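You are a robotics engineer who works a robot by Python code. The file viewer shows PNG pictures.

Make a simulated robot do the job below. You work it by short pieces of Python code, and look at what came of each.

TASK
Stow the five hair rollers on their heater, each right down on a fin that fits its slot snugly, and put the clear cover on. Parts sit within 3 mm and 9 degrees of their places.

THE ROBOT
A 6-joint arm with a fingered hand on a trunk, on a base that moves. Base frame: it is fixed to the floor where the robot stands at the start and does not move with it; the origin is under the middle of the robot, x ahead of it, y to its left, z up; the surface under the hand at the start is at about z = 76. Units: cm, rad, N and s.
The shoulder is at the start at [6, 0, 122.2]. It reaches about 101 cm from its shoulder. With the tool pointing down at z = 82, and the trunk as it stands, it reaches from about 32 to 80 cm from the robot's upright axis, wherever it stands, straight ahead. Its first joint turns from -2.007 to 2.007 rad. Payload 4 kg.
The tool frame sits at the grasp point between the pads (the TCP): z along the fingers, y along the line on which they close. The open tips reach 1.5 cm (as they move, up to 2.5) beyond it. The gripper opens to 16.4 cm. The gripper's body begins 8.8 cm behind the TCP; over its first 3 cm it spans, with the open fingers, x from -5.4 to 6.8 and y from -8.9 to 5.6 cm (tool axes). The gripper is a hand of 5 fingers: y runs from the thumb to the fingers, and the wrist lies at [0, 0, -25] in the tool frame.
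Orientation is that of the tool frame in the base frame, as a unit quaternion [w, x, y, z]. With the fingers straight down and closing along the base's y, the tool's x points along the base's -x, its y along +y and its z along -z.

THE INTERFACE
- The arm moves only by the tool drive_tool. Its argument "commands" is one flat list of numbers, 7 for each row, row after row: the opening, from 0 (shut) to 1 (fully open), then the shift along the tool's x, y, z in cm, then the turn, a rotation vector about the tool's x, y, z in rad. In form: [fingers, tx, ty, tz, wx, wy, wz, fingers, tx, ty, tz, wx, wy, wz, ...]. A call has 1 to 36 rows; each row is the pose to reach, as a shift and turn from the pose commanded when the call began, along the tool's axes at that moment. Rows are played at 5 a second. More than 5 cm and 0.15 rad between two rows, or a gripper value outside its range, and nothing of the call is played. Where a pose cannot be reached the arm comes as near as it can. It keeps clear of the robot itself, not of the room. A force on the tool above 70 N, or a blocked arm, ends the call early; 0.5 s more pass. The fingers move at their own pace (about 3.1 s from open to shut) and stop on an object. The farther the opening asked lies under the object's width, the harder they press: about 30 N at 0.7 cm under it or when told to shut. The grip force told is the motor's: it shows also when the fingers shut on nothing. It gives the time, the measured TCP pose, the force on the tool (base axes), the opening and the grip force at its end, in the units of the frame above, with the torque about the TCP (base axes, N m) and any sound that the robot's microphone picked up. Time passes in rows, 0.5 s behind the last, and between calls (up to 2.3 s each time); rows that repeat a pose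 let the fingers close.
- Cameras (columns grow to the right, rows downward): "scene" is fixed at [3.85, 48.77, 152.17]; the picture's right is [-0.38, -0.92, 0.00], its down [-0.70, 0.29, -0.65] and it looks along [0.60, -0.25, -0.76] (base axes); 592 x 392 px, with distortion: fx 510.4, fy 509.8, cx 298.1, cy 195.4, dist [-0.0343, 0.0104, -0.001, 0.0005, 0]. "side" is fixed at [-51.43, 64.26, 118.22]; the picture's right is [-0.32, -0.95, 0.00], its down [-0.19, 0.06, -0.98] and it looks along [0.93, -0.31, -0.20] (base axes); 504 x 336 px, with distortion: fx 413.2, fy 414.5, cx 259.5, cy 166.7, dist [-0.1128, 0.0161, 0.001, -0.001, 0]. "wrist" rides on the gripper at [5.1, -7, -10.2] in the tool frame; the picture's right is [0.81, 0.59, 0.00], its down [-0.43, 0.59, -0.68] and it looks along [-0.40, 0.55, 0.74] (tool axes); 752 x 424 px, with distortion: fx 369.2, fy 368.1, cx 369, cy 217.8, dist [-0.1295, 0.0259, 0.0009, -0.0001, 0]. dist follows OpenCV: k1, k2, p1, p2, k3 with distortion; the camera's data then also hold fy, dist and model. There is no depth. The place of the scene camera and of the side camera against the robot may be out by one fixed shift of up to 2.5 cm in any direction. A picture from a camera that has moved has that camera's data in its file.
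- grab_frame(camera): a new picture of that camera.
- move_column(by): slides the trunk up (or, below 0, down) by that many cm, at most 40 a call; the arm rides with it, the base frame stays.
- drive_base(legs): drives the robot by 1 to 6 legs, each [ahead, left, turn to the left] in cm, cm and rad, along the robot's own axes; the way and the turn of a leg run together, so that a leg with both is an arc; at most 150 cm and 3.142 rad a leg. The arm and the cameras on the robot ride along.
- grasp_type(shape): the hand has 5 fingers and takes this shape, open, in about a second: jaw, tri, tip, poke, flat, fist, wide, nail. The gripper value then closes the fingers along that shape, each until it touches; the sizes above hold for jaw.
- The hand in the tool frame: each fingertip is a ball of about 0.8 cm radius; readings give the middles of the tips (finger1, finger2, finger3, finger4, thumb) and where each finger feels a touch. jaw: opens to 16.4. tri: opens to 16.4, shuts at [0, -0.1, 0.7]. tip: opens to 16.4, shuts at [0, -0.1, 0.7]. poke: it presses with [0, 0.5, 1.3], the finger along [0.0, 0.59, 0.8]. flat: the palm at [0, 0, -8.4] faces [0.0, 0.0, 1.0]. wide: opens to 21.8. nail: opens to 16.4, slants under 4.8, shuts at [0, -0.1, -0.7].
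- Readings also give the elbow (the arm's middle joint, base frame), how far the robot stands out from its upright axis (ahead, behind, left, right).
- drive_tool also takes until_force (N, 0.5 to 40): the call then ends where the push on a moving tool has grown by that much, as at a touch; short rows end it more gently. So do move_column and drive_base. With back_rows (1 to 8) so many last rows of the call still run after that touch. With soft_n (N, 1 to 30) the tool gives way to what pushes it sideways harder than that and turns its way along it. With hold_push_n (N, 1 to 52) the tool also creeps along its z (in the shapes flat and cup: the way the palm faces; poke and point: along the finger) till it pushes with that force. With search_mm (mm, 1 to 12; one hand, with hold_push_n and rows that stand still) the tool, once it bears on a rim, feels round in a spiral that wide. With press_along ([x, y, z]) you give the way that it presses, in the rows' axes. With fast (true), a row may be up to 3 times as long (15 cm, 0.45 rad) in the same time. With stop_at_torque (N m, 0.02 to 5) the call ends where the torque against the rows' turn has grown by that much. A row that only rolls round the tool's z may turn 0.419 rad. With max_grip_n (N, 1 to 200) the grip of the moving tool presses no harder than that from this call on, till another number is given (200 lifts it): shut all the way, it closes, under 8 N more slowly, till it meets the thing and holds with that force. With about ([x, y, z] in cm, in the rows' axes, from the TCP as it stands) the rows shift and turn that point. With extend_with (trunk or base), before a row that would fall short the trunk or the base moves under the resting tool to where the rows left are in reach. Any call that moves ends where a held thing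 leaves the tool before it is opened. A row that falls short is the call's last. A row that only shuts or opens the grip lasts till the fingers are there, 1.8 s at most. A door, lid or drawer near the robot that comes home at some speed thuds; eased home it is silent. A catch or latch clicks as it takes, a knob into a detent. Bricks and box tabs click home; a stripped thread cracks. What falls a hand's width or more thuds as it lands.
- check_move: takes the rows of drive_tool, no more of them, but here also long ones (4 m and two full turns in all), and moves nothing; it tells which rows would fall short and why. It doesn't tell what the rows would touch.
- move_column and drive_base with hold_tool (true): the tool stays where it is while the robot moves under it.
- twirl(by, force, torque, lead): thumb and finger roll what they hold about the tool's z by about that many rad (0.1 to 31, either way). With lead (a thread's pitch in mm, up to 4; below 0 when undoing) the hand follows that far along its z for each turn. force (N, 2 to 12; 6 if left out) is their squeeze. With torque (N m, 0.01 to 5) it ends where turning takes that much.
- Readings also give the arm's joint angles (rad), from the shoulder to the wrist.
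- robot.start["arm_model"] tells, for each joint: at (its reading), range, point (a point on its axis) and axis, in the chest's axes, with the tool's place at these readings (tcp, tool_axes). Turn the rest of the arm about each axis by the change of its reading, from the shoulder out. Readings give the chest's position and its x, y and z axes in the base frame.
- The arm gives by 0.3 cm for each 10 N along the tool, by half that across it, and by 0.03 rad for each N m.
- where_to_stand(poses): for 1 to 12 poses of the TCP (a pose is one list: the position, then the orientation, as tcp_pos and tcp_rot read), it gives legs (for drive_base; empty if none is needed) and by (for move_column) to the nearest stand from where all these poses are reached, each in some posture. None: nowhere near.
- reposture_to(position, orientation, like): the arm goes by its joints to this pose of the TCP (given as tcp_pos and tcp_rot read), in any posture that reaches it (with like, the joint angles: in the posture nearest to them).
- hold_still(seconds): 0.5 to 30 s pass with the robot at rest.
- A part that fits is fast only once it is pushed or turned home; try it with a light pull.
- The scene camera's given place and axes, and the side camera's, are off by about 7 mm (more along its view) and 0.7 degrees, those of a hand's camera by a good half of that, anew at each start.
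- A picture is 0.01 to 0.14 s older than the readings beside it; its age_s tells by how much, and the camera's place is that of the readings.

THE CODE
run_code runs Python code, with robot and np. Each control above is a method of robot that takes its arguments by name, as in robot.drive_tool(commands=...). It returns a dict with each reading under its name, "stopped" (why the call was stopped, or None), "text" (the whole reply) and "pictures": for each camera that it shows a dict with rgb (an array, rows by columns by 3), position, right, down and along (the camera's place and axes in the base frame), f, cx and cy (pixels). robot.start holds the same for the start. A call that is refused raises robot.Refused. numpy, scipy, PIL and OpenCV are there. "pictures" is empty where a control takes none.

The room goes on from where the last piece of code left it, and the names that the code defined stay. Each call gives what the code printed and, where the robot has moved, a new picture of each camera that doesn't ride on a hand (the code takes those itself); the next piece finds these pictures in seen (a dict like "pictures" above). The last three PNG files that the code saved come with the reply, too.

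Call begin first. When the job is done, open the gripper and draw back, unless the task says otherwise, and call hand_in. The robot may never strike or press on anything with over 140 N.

Request:
begin()

```text
The code runs in /workdir/runs/start0.
clock: 0.0
tcp_pos: [49.84, 14.35, 111.06]
tcp_rot: [0.001, 0.001, 1.0, -0.002]
ft_force: [0.8, -0.1, 0.7]
ft_torque: [0.0, -0.01, 0.0]
finger_gap: 16.37
finger_force: 0.0
shape: jaw
fingertips: [[8.47, -2.83, 0.74], [5.3, 7.3, 0.63], [-5.35, 7.29, 0.71], [-8.53, -2.82, 0.72], [0.01, -9.06, 0.63]]
joint angles: [-0.312, 0.195, 0.0, 1.984, 0.0, 0.962, -1.258]
elbow: [16.21, 3.13, 156.14]
trunk travel left (down, up): [-75.0, 24.0]
robot x, y, heading: [-0.48, 0.07, 0.003]
stands out: [59.6, 33.1, 30.8, 31.0]
chest position: [0.17, 0.11, 122.11]
chest axes: [[1.0, 0.0, -0.0011], [0.0, 1.0, -0.0013], [0.0011, 0.0013, 1.0]]
at 0 s; pictures: scene, side
```

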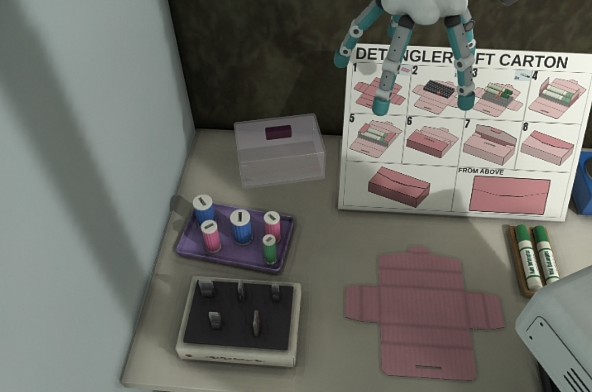

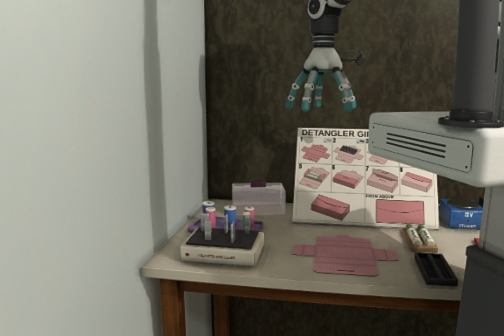

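```python
import numpy as np, cv2
from PIL import Image
print(robot.start.keys())
for k,v in robot.start.items():
    if k not in('pictures','text'): print(k, v)
P=robot.start['pictures']
for k,v in P.items():
    print(k,{a:b for a,b in v.items() if a!='rgb'})
im=Image.fromarray(P['scene']['rgb']).crop((150,100,350,380)).resize((1000,1400),Image.LANCZOS); im.save('a.png')
im=Image.fromarray(P['side']['rgb']).crop((160,170,310,280)).resize((1200,880),Image.LANCZOS); im.save('b.png')
w=robot.grab_frame(camera='wrist')
print(w.keys()); print(w['text'])
Image.fromarray(w['pictures']['wrist']['rgb']).save('c.png')
print({a:b for a,b in w['pictures']['wrist'].items() if a!='rgb'})
```

```text
dict_keys(['stopped', 'text', 'clock', 'tcp_pos', 'tcp_rot', 'ft_force', 'ft_torque', 'finger_gap', 'finger_force', 'shape', 'fingertips', 'joint angles', 'elbow', 'trunk travel left (down, up)', 'robot x, y, heading', 'stands out', 'chest position', 'chest axes', 'pictures', 'arm_model'])
stopped None
clock 0.0
tcp_pos [49.84, 14.35, 111.06]
tcp_rot [0.001, 0.001, 1.0, -0.002]
ft_force [0.8, -0.1, 0.7]
ft_torque [0.0, -0.01, 0.0]
finger_gap 16.37
finger_force 0.0
shape jaw
fingertips [[8.47, -2.83, 0.74], [5.3, 7.3, 0.63], [-5.35, 7.29, 0.71], [-8.53, -2.82, 0.72], [0.01, -9.06, 0.63]]
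joint angles [-0.312, 0.195, 0.0, 1.984, 0.0, 0.962, -1.258]
elbow [16.21, 3.13, 156.14]
trunk travel left (down, up) [-75.0, 24.0]
robot x, y, heading [-0.48, 0.07, 0.003]
stands out [59.6, 33.1, 30.8, 31.0]
chest position [0.17, 0.11, 122.11]
chest axes [[1.0, 0.0, -0.0011], [0.0, 1.0, -0.0013], [0.0011, 0.0013, 1.0]]
arm_model {'at': [-0.31311, 0.19478, 0.0, 1.98444, 0.0, 0.9622, -1.25751], 'range': [[-1.95477, 1.95477], [-0.31416, 2.70526], [0.0, 0.0], [0.03491, 2.56563], [-2.86234, 2.86234], [-1.41372, 1.41372], [-3.00197, 3.00197]], 'point': [[5.88, -0.15, -9.96], [5.87, -0.16, 0.04], [7.81, 0.46, 10.42], [15.97, 3.08, 33.91], [28.19, 7.04, 29.73], [49.67, 14.0, 14.05], [49.67, 14.01, 7.05]], 'axis': [[0.0011, 0.0013, -1.0], [-0.308, 0.9514, 0.0009], [0.0, 0.0, 0.0], [-0.308, 0.9514, 0.0009], [0.7813, 0.2534, -0.5704], [-0.308, 0.9514, 0.0009], [0.0013, 0.0014, -1.0]], 'slides': [False, False, False, False, False, False, False], 'tcp': [49.7, 14.04, -10.95], 'tool_axes': [[-1.0, 0.0002, -0.0013], [0.0002, 1.0, 0.0014], [0.0013, 0.0014, -1.0]]}
scene {'position': array([  3.85,  48.77, 152.17]), 'right': array([-0.3841, -0.9233,  0.    ]), 'down': array([-0.6998,  0.2911, -0.6523]), 'along': array([ 0.6023, -0.2505, -0.758 ]), 'f': 510.4, 'cx': 298.1, 'cy': 195.4, 'fy': 509.8, 'dist': array([-0.0343,  0.0104, -0.001 ,  0.0005,  0.    ]), 'model': 'radial', 'age_s': 0.107}
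wrist {'position': array([ 44.86,   7.32, 121.29]), 'right': array([-0.8086,  0.5884,  0.0018]), 'down': array([0.434 , 0.5945, 0.6768]), 'along': array([ 0.3972,  0.5481, -0.7361]), 'f': 369.2, 'cx': 369.0, 'cy': 217.8, 'fy': 368.1, 'dist': array([-1.295e-01,  2.590e-02,  9.000e-04, -1.000e-04,  0.000e+00]), 'model': 'radial', 'age_s': 0.037}
side {'position': array([-51.43,  64.26, 118.22]), 'right': array([-0.3153, -0.949 ,  0.    ]), 'down': array([-0.1919,  0.0638, -0.9793]), 'along': array([ 0.9294, -0.3088, -0.2022]), 'f': 413.2, 'cx': 259.5, 'cy': 166.7, 'fy': 414.5, 'dist': array([-0.1128,  0.0161,  0.001 , -0.001 ,  0.    ]), 'model': 'radial', 'age_s': 0.061}
dict_keys(['stopped', 'text', 'taken', 'pictures'])
taken
{'position': array([ 44.86,   7.32, 121.29]), 'right': array([-0.8086,  0.5884,  0.0018]), 'down': array([0.434 , 0.5945, 0.6768]), 'along': array([ 0.3972,  0.5481, -0.7361]), 'f': 369.2, 'cx': 369.0, 'cy': 217.8, 'fy': 368.1, 'dist': array([-1.295e-01,  2.590e-02,  9.000e-04, -1.000e-04,  0.000e+00]), 'model': 'radial', 'age_s': 0.037}
at 0 s; pictures: a.png, b.png, c.png
```

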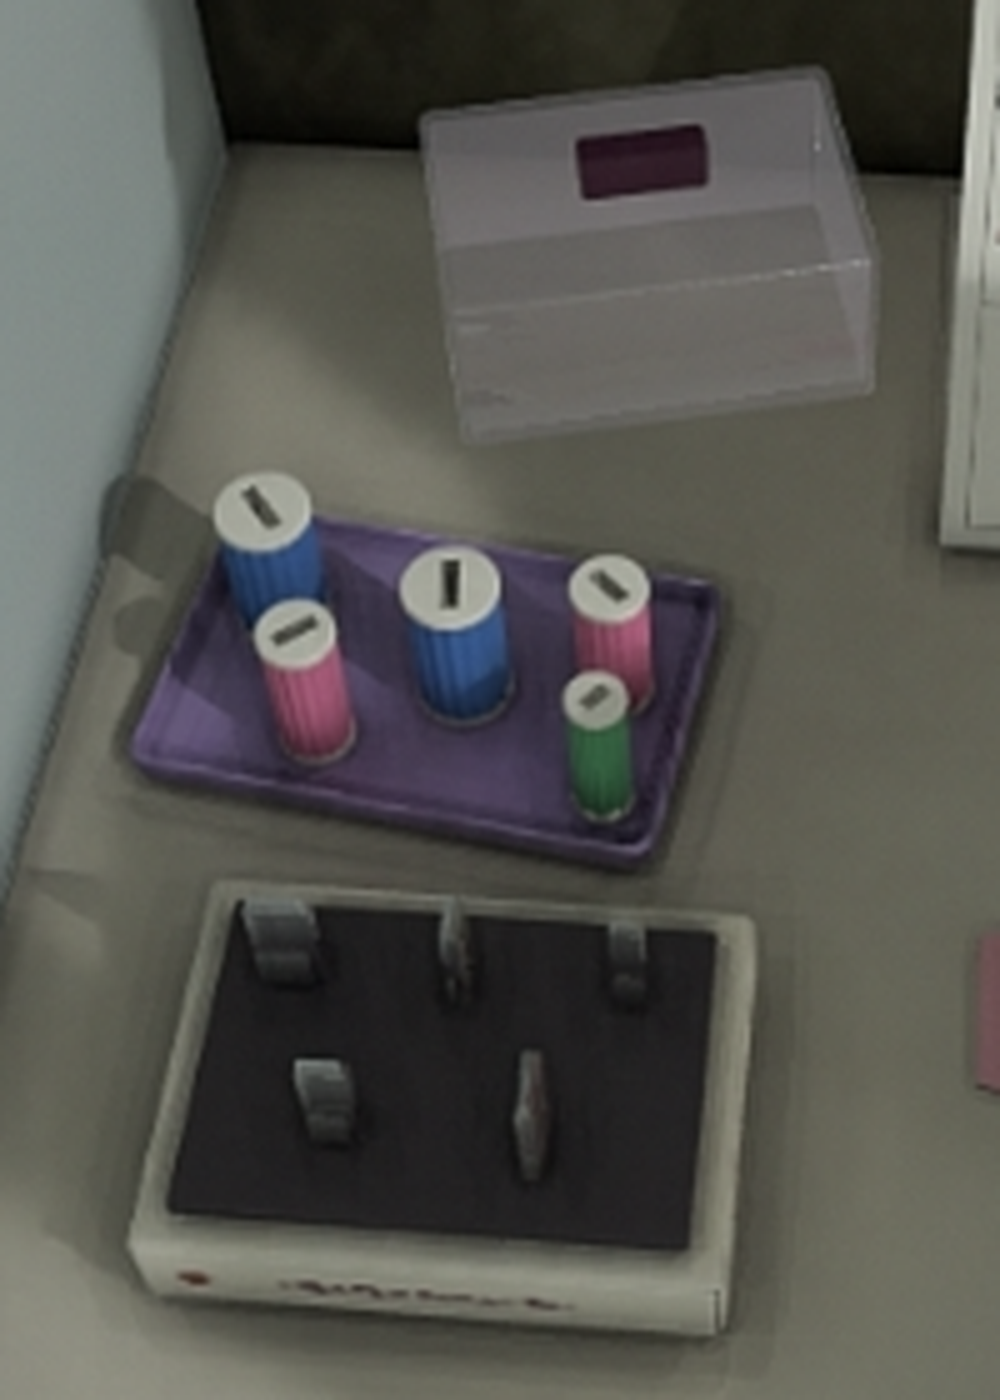

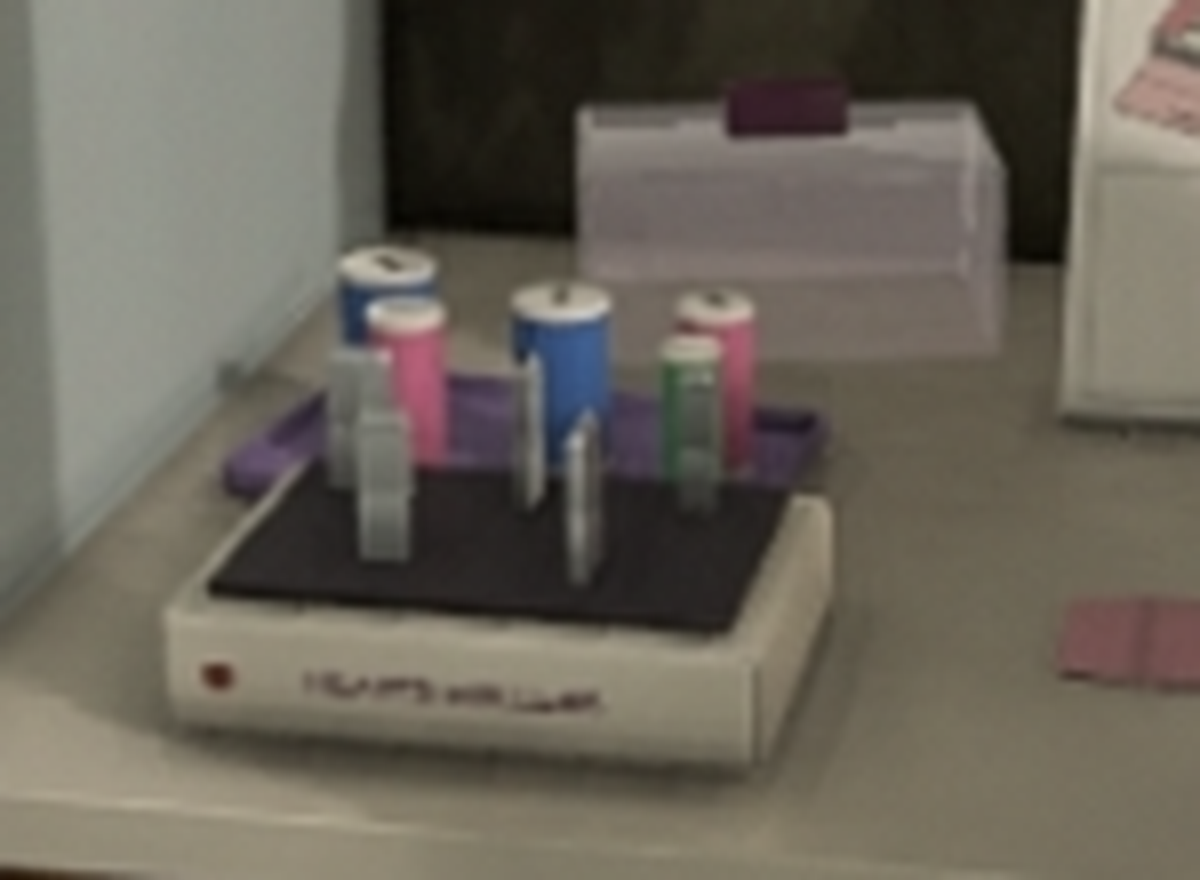

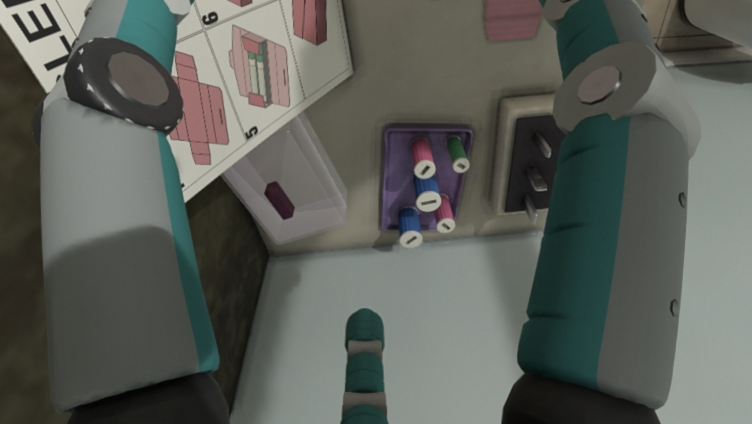

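```python
from scipy.spatial.transform import Rotation as Rot
from scipy.optimize import least_squares
np.set_printoptions(precision=3,suppress=True,linewidth=160)
def Kd(c): return np.array([[c['f'],0,c['cx']],[0,c.get('fy',c['f']),c['cy']],[0,0,1.]]), np.array(c.get('dist',np.zeros(5)),float)
def Rc(c): return np.array([c['right'],c['down'],c['along']],float).T
def ray(c,u,v):
    K,d=Kd(c)
    p=cv2.undistortPointsIter(np.array([[[u,v]]],float),K,d,None,None,(cv2.TERM_CRITERIA_COUNT|cv2.TERM_CRITERIA_EPS,50,1e-9))[0,0]
    r=Rc(c)@np.array([p[0],p[1],1]); return r/np.linalg.norm(r)
def onz(c,u,v,z):
    r=ray(c,u,v); o=np.array(c['position'],float); return o+r*(z-o[2])/r[2]
def proj(c,X):
    X=np.atleast_2d(np.array(X,float)); K,d=Kd(c)
    q=(X-np.array(c['position']))@Rc(c); x=q[:,0]/q[:,2]; y=q[:,1]/q[:,2]; r2=x*x+y*y
    k=1+d[0]*r2+d[1]*r2*r2+d[4]*r2**3
    xd=x*k+2*d[2]*x*y+d[3]*(r2+2*x*x); yd=y*k+d[2]*(r2+2*y*y)+2*d[3]*x*y
    return np.c_[K[0,0]*xd+K[0,2],K[1,1]*yd+K[1,2]]
def tri(obs):
    A=np.zeros((3,3));b=np.zeros(3)
    for c,u,v in obs:
        r=ray(c,u,v);M=np.eye(3)-np.outer(r,r);A+=M;b+=M@np.array(c['position'])
    X=np.linalg.solve(A,b)
    return X,[np.round(proj(c,X)[0]-[u,v],1) for c,u,v in obs]
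S=P['scene'];D=P['side'];W0=w['pictures']['wrist']
s=lambda x,y:(S,150+(x+.5)/5-.5,100+(y+.5)/5-.5)
d=lambda x,y:(D,160+(x+.5)/8-.5,170+(y+.5)/8-.5)
for n,a,b,c in [('B1',s(263,510),d(388,265),(W0,411,239)),('B2',s(451,586),d(562,298),(W0,428,201)),('P1',s(294,632),d(407,313),(W0,446,226)),('P2',s(609,587),d(716,303),(W0,425,169)),('G',s(595,697),d(692,347),(W0,461,165))]:
    print(n,tri([a,b]),tri([a,b,c]))
for n,a,b in [('plateFL',s(168,1213),d(208,592)),('plateFR',s(688,1248),d(733,631)),('plateBR',s(717,933),d(795,488)),('f1',s(278,903),d(358,352)),('f2',s(452,905),d(533,358)),('f3',s(627,925),d(700,372)),('f4',s(320,1063),d(380,412)),('f5',s(532,1065),d(582,420)),('knob',s(641,135),d(786,82)),('tablecorner',s(228,145),d(385,228)),('covFRbot',s(872,392),d(998,355)),('covFRtop',s(872,260),d(1003,165)),('covBRtop',s(822,68),d(972,103)),('covBLtop',s(421,115),d(582,108))]:
    print(n,tri([a,b]))
print(onz(S,121,384,76),onz(S,197,128,76),onz(S,339,209,76))
```

```text
B1 (array([63.47 , 42.084, 83.557]), [array([ 0.8, -0. ]), array([-0.5, -0. ])]) (array([62.779, 42.193, 83.908]), [array([0.9, 1.7]), array([-0.4, -0.5]), array([-1.1,  0.7])])
B2 (array([57.736, 37.014, 83.496]), [array([ 0.9, -0.1]), array([-0.6, -0. ])]) (array([57.06 , 37.199, 83.925]), [array([0.9, 1.6]), array([-0.6, -0.8]), array([-1.3,  0. ])])
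P1 (array([57.94 , 42.548, 83.427]), [array([ 0.9, -0.1]), array([-0.5, -0.1])]) (array([57.273, 42.703, 83.882]), [array([0.7, 1.5]), array([-0.6, -0.9]), array([-1.1, -0.4])])
P2 (array([55.662, 31.979, 83.428]), [array([ 1.1, -0.1]), array([-0.7, -0. ])]) (array([54.749, 32.311, 84.049]), [array([1. , 2.1]), array([-0.9, -1.1]), array([-1.8, -0.4])])
G (array([51.606, 34.04 , 83.273]), [array([ 0.9, -0.1]), array([-0.6, -0. ])]) (array([50.794, 34.368, 83.915]), [array([0.6, 2. ]), array([-0.9, -1.3]), array([-1.7, -1.3])])
plateFL (array([40.435, 52.035, 80.998]), [array([-0.3,  0. ]), array([ 0.2, -0. ])])
plateFR (array([33.649, 38.061, 80.693]), [array([ 0.3, -0. ]), array([-0.2, -0. ])])
plateBR (array([42.865, 33.25 , 81.212]), [array([ 1. , -0.1]), array([-0.6,  0. ])])
f1 (array([46.285, 46.264, 85.991]), [array([-0.3,  0. ]), array([ 0.2, -0. ])])
f2 (array([44.21 , 41.31 , 85.948]), [array([ 0.6, -0.1]), array([-0.4, -0. ])])
f3 (array([41.624, 36.68 , 85.826]), [array([ 0.7, -0.1]), array([-0.4, -0. ])])
f4 (array([40.746, 46.646, 85.895]), [array([-0.6,  0.1]), array([ 0.3, -0. ])])
f5 (array([38.404, 41.055, 85.826]), [array([-0.7,  0.1]), array([ 0.4, -0. ])])
knob (array([73.257, 23.757, 86.787]), [array([ 1.7, -0.1]), array([-1.,  0.])])
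tablecorner (array([89.562, 37.197, 77.424]), [array([ 1., -0.]), array([-0.6, -0.1])])
covFRbot (array([66.021, 17.065, 76.717]), [array([ 0.9, -0.1]), array([-0.6,  0. ])])
covFRtop (array([65.57 , 17.373, 84.676]), [array([ 2.1, -0.2]), array([-1.3,  0.1])])
covBRtop (array([76.839, 14.374, 84.309]), [array([ 2.4, -0.2]), array([-1.4,  0.1])])
covBLtop (array([79.973, 30.616, 84.676]), [array([ 1.7, -0.1]), array([-1., -0.])])
[39.994 62.594 76.   ] [91.31  36.773 76.   ] [58.156 17.657 76.   ]
at 0 s; pictures: none, as the robot has not moved
```

```python
last=robot.start
def q2R(q): return Rot.from_quat([q[1],q[2],q[3],q[0]])
def R2q(R):
    q=R.as_quat(); return [q[3],q[0],q[1],q[2]]
def rec(r):
    global last
    if 'tcp_pos' in r: last=r
    return r
def st(r=None):
    r=r or last
    print('t',r['clock'],'pos',r['tcp_pos'],'rot',r['tcp_rot'],'F',r['ft_force'],'T',r['ft_torque'],'gap',r['finger_gap'],'gf',r['finger_force'],'stop',r['stopped'])
grip=1.0
def fingers(g,n=2,**k):
    global grip
    grip=g
    return rec(robot.drive_tool(commands=[g,0,0,0,0,0,0]*n,**k))
def wrist():
    return robot.grab_frame(camera='wrist')['pictures']['wrist']
def save(c,name,box=None,sc=1):
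    im=Image.fromarray(c['rgb'] if isinstance(c,dict) else c)
    if box: im=im.crop(box)
    if sc!=1: im=im.resize((int(im.width*sc),int(im.height*sc)),Image.LANCZOS)
    im.save(name)
ims=[]
for sh in ['jaw','tri','tip']:
    r=rec(robot.grasp_type(shape=sh)); print(sh,r['fingertips'])
    row=[]
    for g in [0.35,0.18]:
        r=fingers(g,8); print(g,r['finger_gap'],r['fingertips'])
        sd=robot.grab_frame(camera='side')['pictures']['side']['rgb'][0:140,255:395]
        row+= [wrist()['rgb'],cv2.resize(sd,(424,424),interpolation=cv2.INTER_CUBIC)]
    ims.append(np.hstack(row[2:]))
print(r['text'])
save(np.vstack(ims),'a.png')
```

```text
jaw [[8.47, -2.83, 0.74], [5.3, 7.3, 0.63], [-5.35, 7.29, 0.71], [-8.53, -2.82, 0.72], [0.01, -9.06, 0.63]]
0.35 5.74 [[3.5, -1.05, 0.71], [2.04, 2.94, 0.71], [-2.11, 2.86, 0.69], [-3.51, -1.04, 0.75], [-0.03, -3.74, 0.59]]
0.18 2.95 [[2.21, -0.68, 0.72], [1.22, 1.89, 0.65], [-1.31, 1.95, 0.7], [-2.3, -0.67, 0.73], [0.0, -2.23, 0.61]]
tri [[11.03, -3.63, -0.85], [5.2, 7.14, 0.74], [-5.25, 7.14, 0.71], [-11.01, -3.52, -0.87], [0.1, -8.87, 0.68]]
0.35 5.76 [[10.98, -3.62, -0.76], [2.07, 2.93, 0.6], [-2.12, 2.79, 0.55], [-10.96, -3.5, -0.75], [0.0, -3.73, 0.69]]
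0.18 2.91 [[11.12, -3.68, -0.85], [1.25, 1.82, 0.68], [-1.31, 1.89, 0.71], [-11.1, -3.58, -0.89], [-0.02, -2.18, 0.7]]
tip [[11.12, -3.68, -0.85], [5.28, 7.14, 0.77], [-5.2, 7.1, 0.75], [-11.1, -3.58, -0.89], [-0.02, -8.84, 0.65]]
0.35 5.79 [[10.96, -3.6, -0.8], [2.22, 2.97, 0.64], [-2.16, 3.03, 0.57], [-11.05, -3.58, -0.77], [0.05, -3.73, 0.72]]
0.18 3.04 [[11.0, -3.55, -0.85], [1.28, 1.87, 0.63], [-1.46, 1.95, 0.7], [-11.23, -3.67, -1.08], [-0.03, -2.33, 0.62]]
clock: 22.8
tcp_pos: [49.8, 14.2, 111.19]
tcp_rot: [0.0, 0.001, 1.0, -0.002]
ft_force: [-0.2, -0.6, -0.4]
mean force: [-0.04, 0.04, -0.13]
ft_torque: [-0.02, 0.01, 0.04]
finger_gap: 3.04
finger_force: 0.2
shape: tip
fingertips: [[11.0, -3.55, -0.85], [1.28, 1.87, 0.63], [-1.46, 1.95, 0.7], [-11.23, -3.67, -1.08], [-0.03, -2.33, 0.62]]
joint angles: [-0.312, 0.19, 0.0, 1.988, 0.0, 0.965, -1.258]
elbow: [15.85, 3.28, 156.11]
joints allow a turn about the tool's z of: [4.189, -1.745]
trunk travel left (down, up): [-75.0, 24.0]
robot x, y, heading: [-0.48, 0.07, 0.003]
stands out: [62.3, 33.1, 30.8, 31.0]
chest position: [0.17, 0.11, 122.11]
chest axes: [[1.0, 0.0, -0.0011], [0.0, 1.0, -0.0013], [0.0011, 0.0013, 1.0]]
at 23 s; pictures: scene, side, a.png
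```

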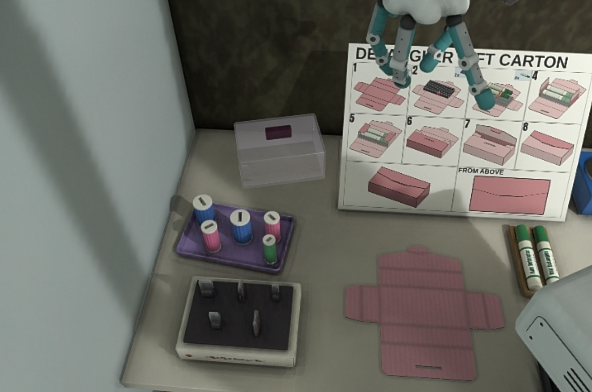

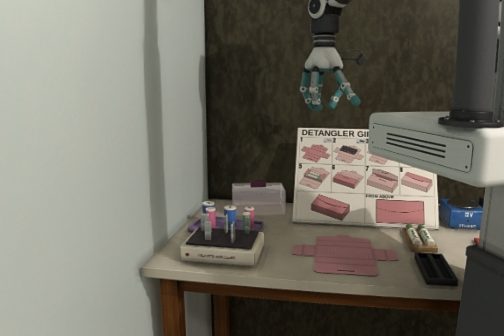

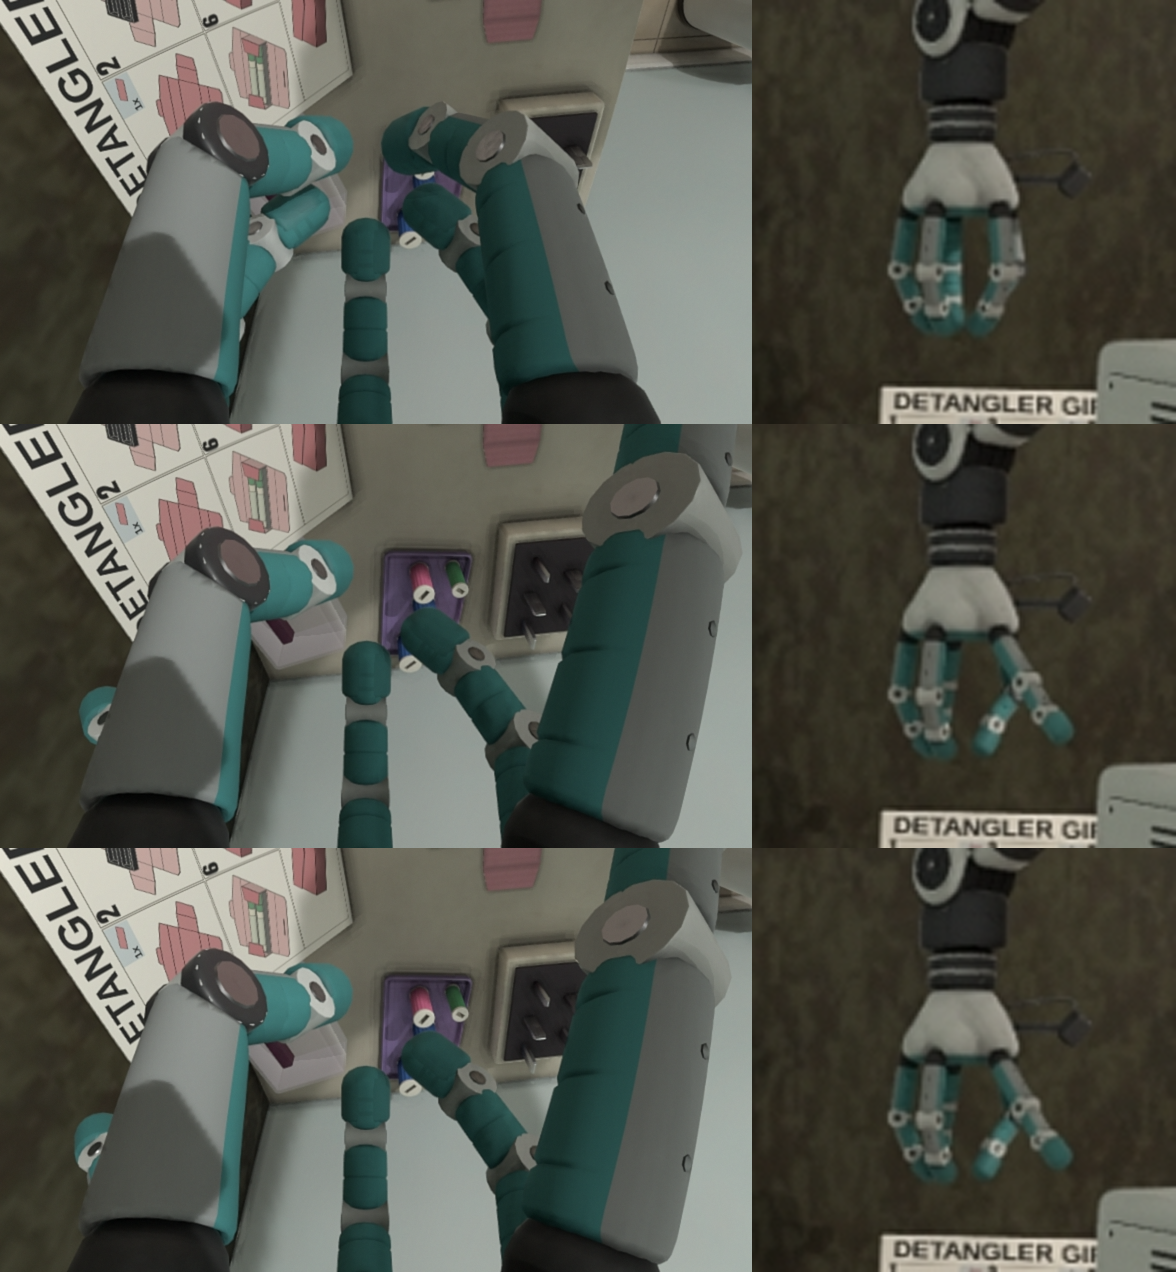

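```python
R0=Rot.from_matrix([[-1,0,0],[0,1,0],[0,0,-1]])
def Ryaw(deg): return Rot.from_euler('z',deg,degrees=True)*R0
def pose(r=None):
    r=r or last
    return np.array(r['tcp_pos'],float), q2R(r['tcp_rot'])
def yaw(r=None):
    R=pose(r)[1]*R0.inv(); return R.as_euler('zyx',degrees=True)
WN=np.array([-0.449,-0.893,0]); WP=np.array([40,62.6,0])
def wd(p): return float((np.array(p)-WP)@WN)
def rows_to(p,R,step=2.5,astep=0.1,g=None,hold=1):
    g=grip if g is None else g
    p0,Rr=pose()
    dp=Rr.inv().apply(np.array(p,float)-p0); dw=(Rr.inv()*R).as_rotvec()
    n=int(max(1,np.ceil(np.linalg.norm(dp)/step),np.ceil(np.linalg.norm(dw)/astep)))
    n=min(n,36-hold)
    rows=[[g,*(dp*(i+1)/n),*(dw*(i+1)/n)] for i in range(n)]
    rows+= [rows[-1]]*hold
    return [float(x) for r in rows for x in r]
def go(p,R=None,step=2.5,astep=0.1,g=None,hold=1,quiet=False,**k):
    global grip
    if R is None: R=pose()[1]
    elif np.isscalar(R): R=Ryaw(R)
    if g is not None: grip=g
    r=rec(robot.drive_tool(commands=rows_to(p,R,step,astep,g,hold),**k))
    if not quiet or r['stopped']: st(r)
    return r
def chk(p,R):
    if np.isscalar(R): R=Ryaw(R)
    return robot.check_move(commands=rows_to(p,R,hold=0))['text']
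rec(robot.grasp_type(shape='jaw')); grip=1.0
views=[]
def snap(tag=''):
    c=wrist(); c=dict(c); c['tcp']=pose(); c['tag']=tag; views.append(c); return c
for p,y in [([48,30,100],0),([36,36,100],0),([63,42,86],40),([63,42,86],-40),([40,46,86],60),([40,46,86],-60),([74,23,88],0)]:
    print(p,y,round(wd(p),1),chk(p,y))
go([48,28,108],0)
go([49,30,97],0); c=snap(); save(c,'a.png',sc=2)
go([35,35,97],0); c=snap(); save(c,'b.png',sc=2)
print(last['text'])
```

```text
[48, 30, 100] 0 25.5 every row is in reach
fingertips at the last pose, as now bent (base frame): [[39.6, 27.3, 99.2], [42.8, 37.2, 99.3], [53.2, 37.3, 99.3], [56.6, 27.3, 99.4], [48.0, 21.0, 99.3]]
[36, 36, 100] 0 25.5 every row is in reach
fingertips at the last pose, as now bent (base frame): [[27.6, 33.3, 99.2], [30.8, 43.2, 99.4], [41.2, 43.2, 99.4], [44.6, 33.3, 99.4], [36.0, 26.9, 99.3]]
[63, 42, 86] 40 8.1 every row is in reach
fingertips at the last pose, as now bent (base frame): [[58.3, 34.7, 85.2], [54.4, 44.3, 85.4], [62.3, 51.0, 85.4], [71.4, 45.5, 85.5], [68.8, 35.2, 85.3]]
[63, 42, 86] -40 8.1 every row is in reach
fingertips at the last pose, as now bent (base frame): [[54.8, 45.5, 85.3], [63.6, 51.0, 85.4], [71.6, 44.3, 85.4], [67.8, 34.5, 85.4], [57.1, 35.2, 85.3]]
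[40, 46, 86] 60 14.8 every row is in reach
fingertips at the last pose, as now bent (base frame): [[38.1, 37.5, 85.2], [31.1, 45.2, 85.4], [36.3, 54.2, 85.4], [46.7, 52.2, 85.5], [47.9, 41.6, 85.4]]
[40, 46, 86] -60 14.8 every row is in reach
fingertips at the last pose, as now bent (base frame): [[33.4, 52.0, 85.3], [43.6, 54.2, 85.4], [48.8, 45.2, 85.4], [41.9, 37.2, 85.4], [32.1, 41.5, 85.3]]
[74, 23, 88] 0 20.1 every row is in reach
fingertips at the last pose, as now bent (base frame): [[65.6, 20.4, 87.2], [68.8, 30.3, 87.3], [79.2, 30.4, 87.3], [82.6, 20.4, 87.4], [74.0, 14.0, 87.3]]
t 25.5 pos [48.09, 28.11, 108.12] rot [0.001, 0.001, 1.0, -0.001] F [-0.2, 0.6, -0.2] T [-0.01, -0.01, 0.01] gap 16.4 gf 0.1 stop None
t 27.1 pos [48.82, 29.85, 96.94] rot [0.001, 0.0, 1.0, 0.001] F [0.7, 0.8, 0.4] T [0.0, 0.0, -0.02] gap 16.4 gf 0.0 stop None
t 28.8 pos [35.13, 34.85, 97.02] rot [-0.002, 0.0, 1.0, 0.001] F [-0.8, -0.1, 0.5] T [-0.01, -0.03, -0.02] gap 16.4 gf 0.2 stop None
clock: 28.8
tcp_pos: [35.13, 34.85, 97.02]
tcp_rot: [-0.002, 0.0, 1.0, 0.001]
ft_force: [-0.8, -0.1, 0.5]
ft_torque: [-0.01, -0.03, -0.02]
finger_gap: 16.4
finger_force: 0.2
shape: jaw
fingertips: [[8.6, -2.86, 0.61], [5.31, 7.37, 0.66], [-5.29, 7.22, 0.67], [-8.52, -2.74, 0.68], [-0.09, -9.07, 0.76]]
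joint angles: [-0.871, 0.431, 0.0, 2.084, 0.009, 0.627, -0.707]
elbow: [17.64, 14.09, 152.91]
joints allow a turn about the tool's z of: [3.665, -2.269]
trunk travel left (down, up): [-75.0, 24.0]
robot x, y, heading: [-0.48, 0.07, 0.003]
stands out: [44.8, 33.1, 43.3, 31.0]
chest position: [0.17, 0.33, 122.16]
chest axes: [[1.0, 0.0, -0.0009], [0.0, 1.0, -0.0021], [0.0009, 0.0021, 1.0]]
at 29 s; pictures: scene, side, a.png, b.png
```

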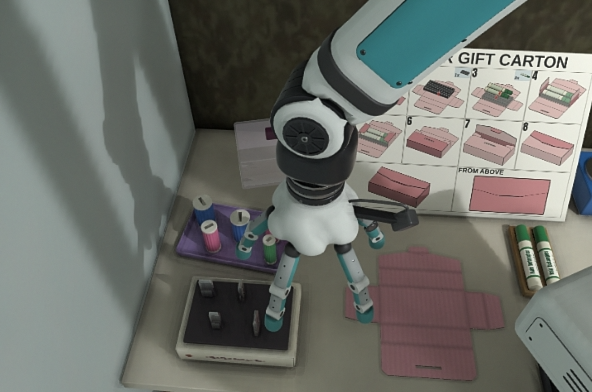

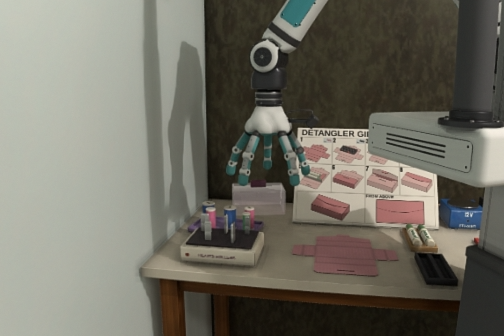

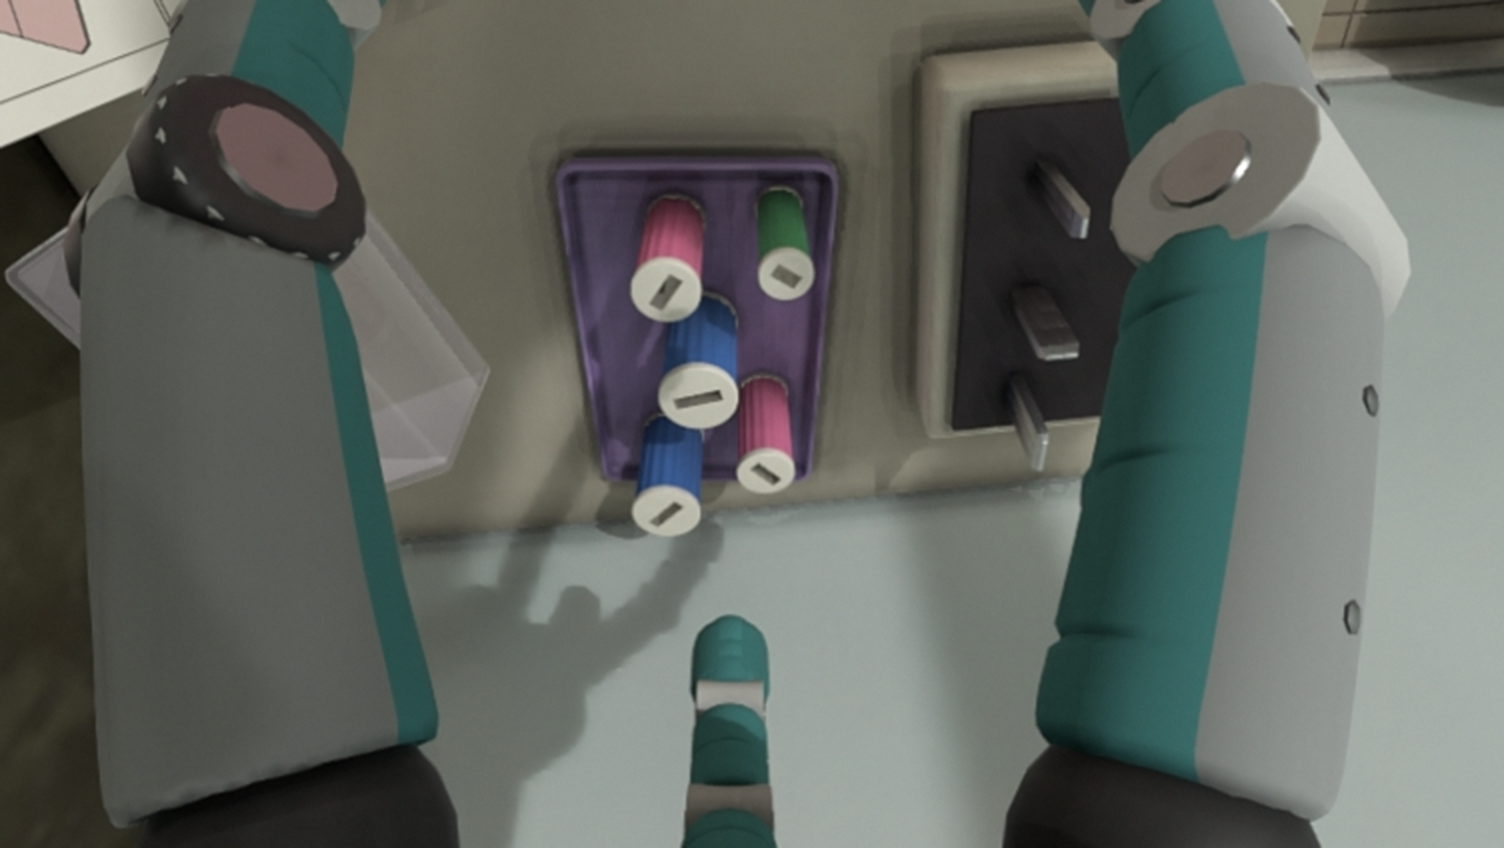

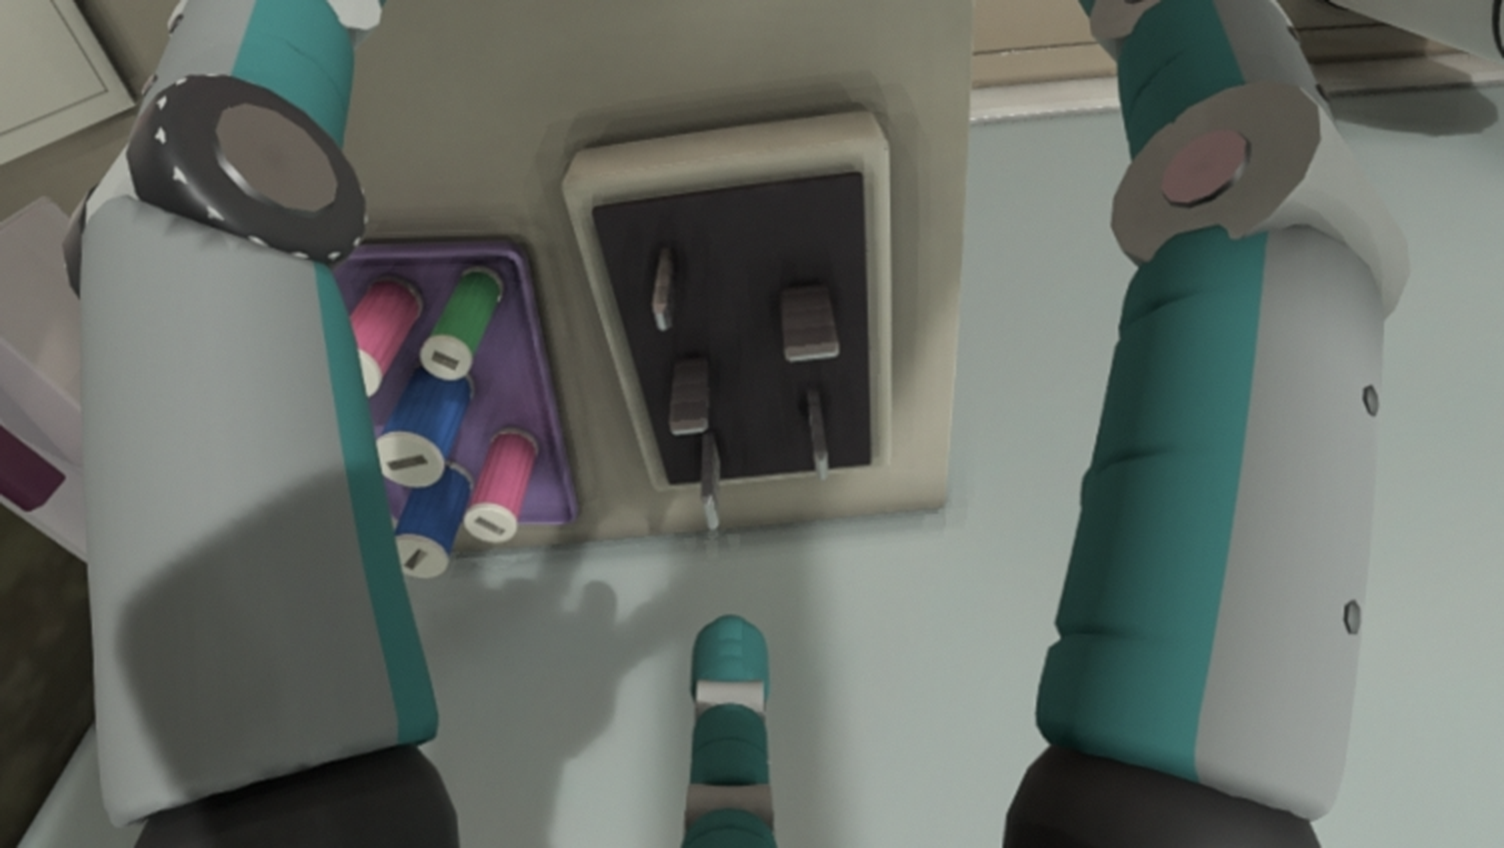

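```python
def viewpose(c,y,z,back):
    a=np.radians(54+y); return [c[0]-back*np.cos(a),c[1]-back*np.sin(a),z]
ims=[]
for y in [0,-55,-110,55,105]:
    p=viewpose([41.5,42],y,90.5,1.5); print(y,round(wd(p),1))
    go(p,y,hold=3,quiet=True); c=snap('H%d'%y); ims.append(c['rgb'][:, 176:576])
    if last['stopped']: break
st()
save(np.hstack(ims[:3]),'a.png',sc=1.6); save(np.hstack(ims[3:]),'b.png',sc=1.6)
```

```text
0 19.2
-55 18.4
-110 17.0
55 18.8
105 17.6
t 44.8 pos [42.85, 41.39, 90.8] rot [0.002, 0.794, -0.607, 0.001] F [0.6, -0.6, -0.8] T [-0.02, -0.04, 0.0] gap 16.38 gf 0.0 stop None
at 45 s; pictures: scene, side, a.png, b.png
```

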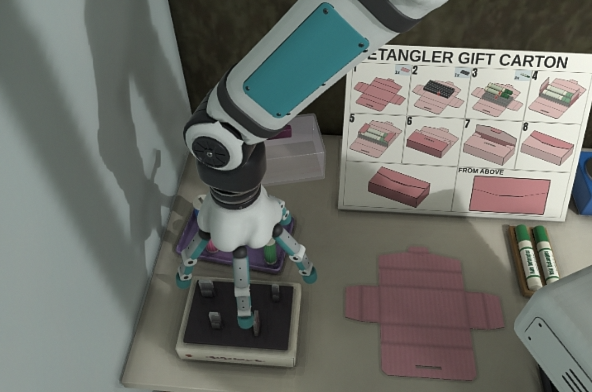

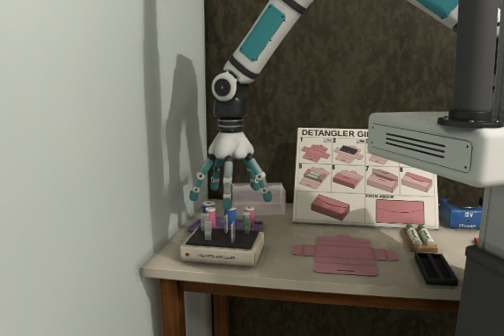

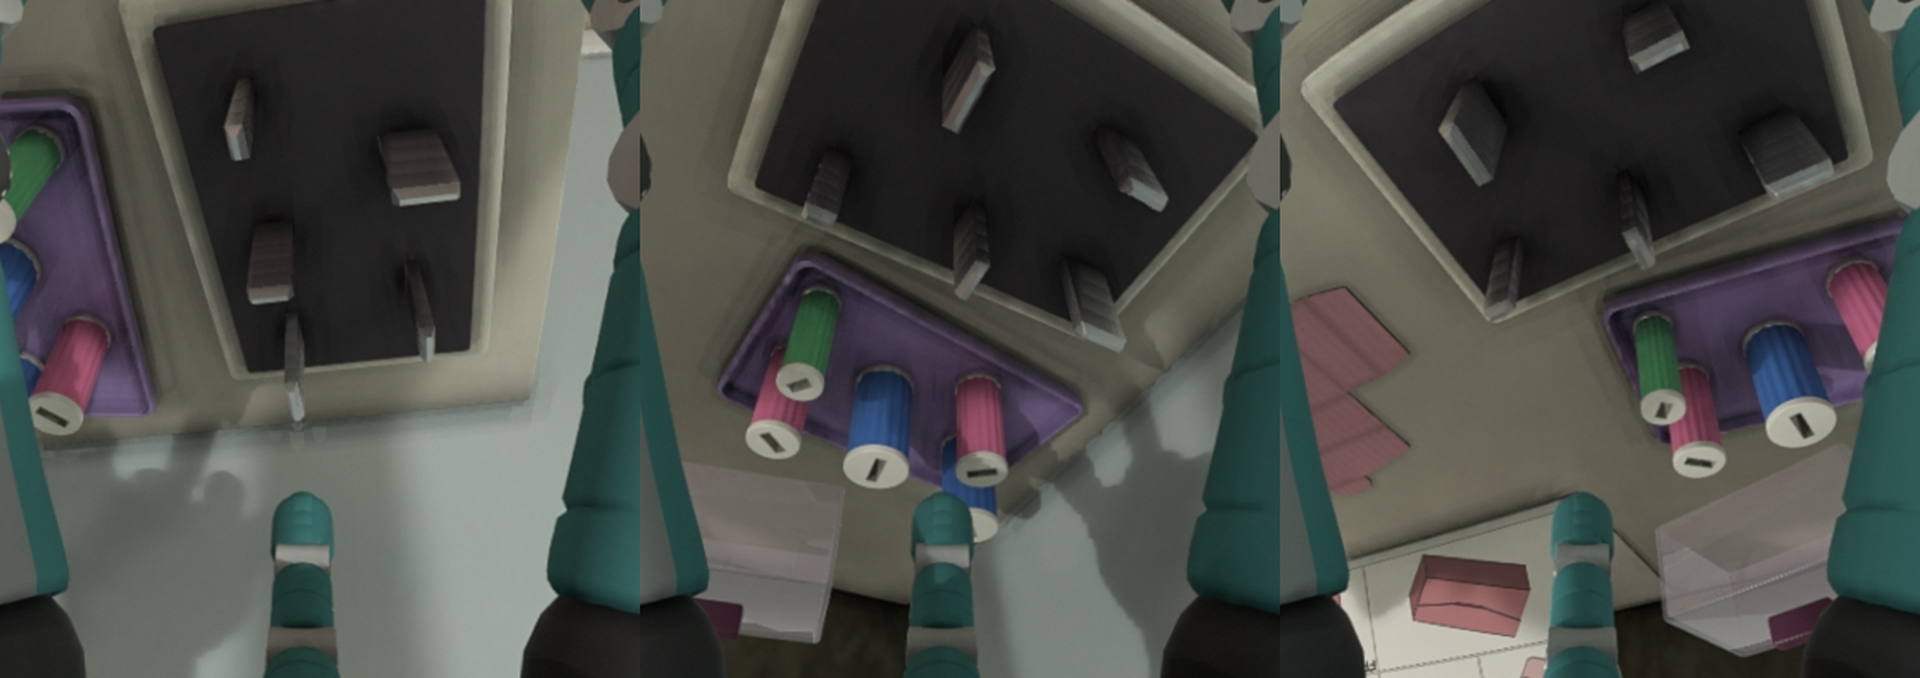

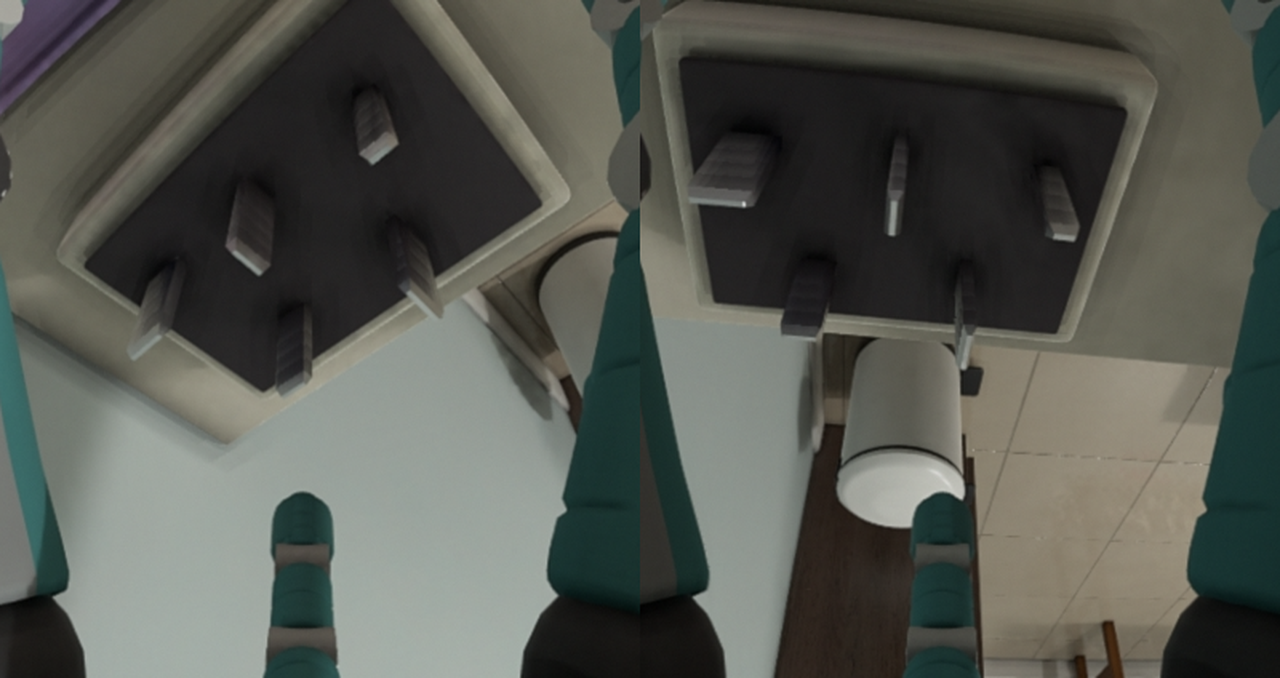

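```python
print('board TL',tri([(S,348,43),(D,298,128)]))
ims=[]
for y,b in [(105,1.5),(55,1.5),(0,1.5),(-55,1.5),(-105,0.5)]:
    p=viewpose([56.3,37.3],y,90.5,b); print(y,round(wd(p),1))
    go(p,y,hold=3,quiet=True); c=snap('T%d'%y); ims.append(c['rgb'][:, 176:576])
    if last['stopped']: break
st()
save(np.hstack(ims[:3]),'a.png',sc=1.6); save(np.hstack(ims[3:]),'b.png',sc=1.6)
```

```text
board TL (array([ 70.868,  11.1  , 103.425]), [array([ 3.2, -0.4]), array([-1.7,  0.3])])
105 15.1
55 16.3
0 16.8
-55 15.9
-105 15.1
t 57.6 pos [55.88, 37.52, 90.8] rot [-0.003, 0.794, 0.608, 0.001] F [0.1, 0.9, 0.5] T [0.03, 0.03, 0.02] gap 16.38 gf 0.0 stop None
at 58 s; pictures: scene, side, a.png, b.png
```

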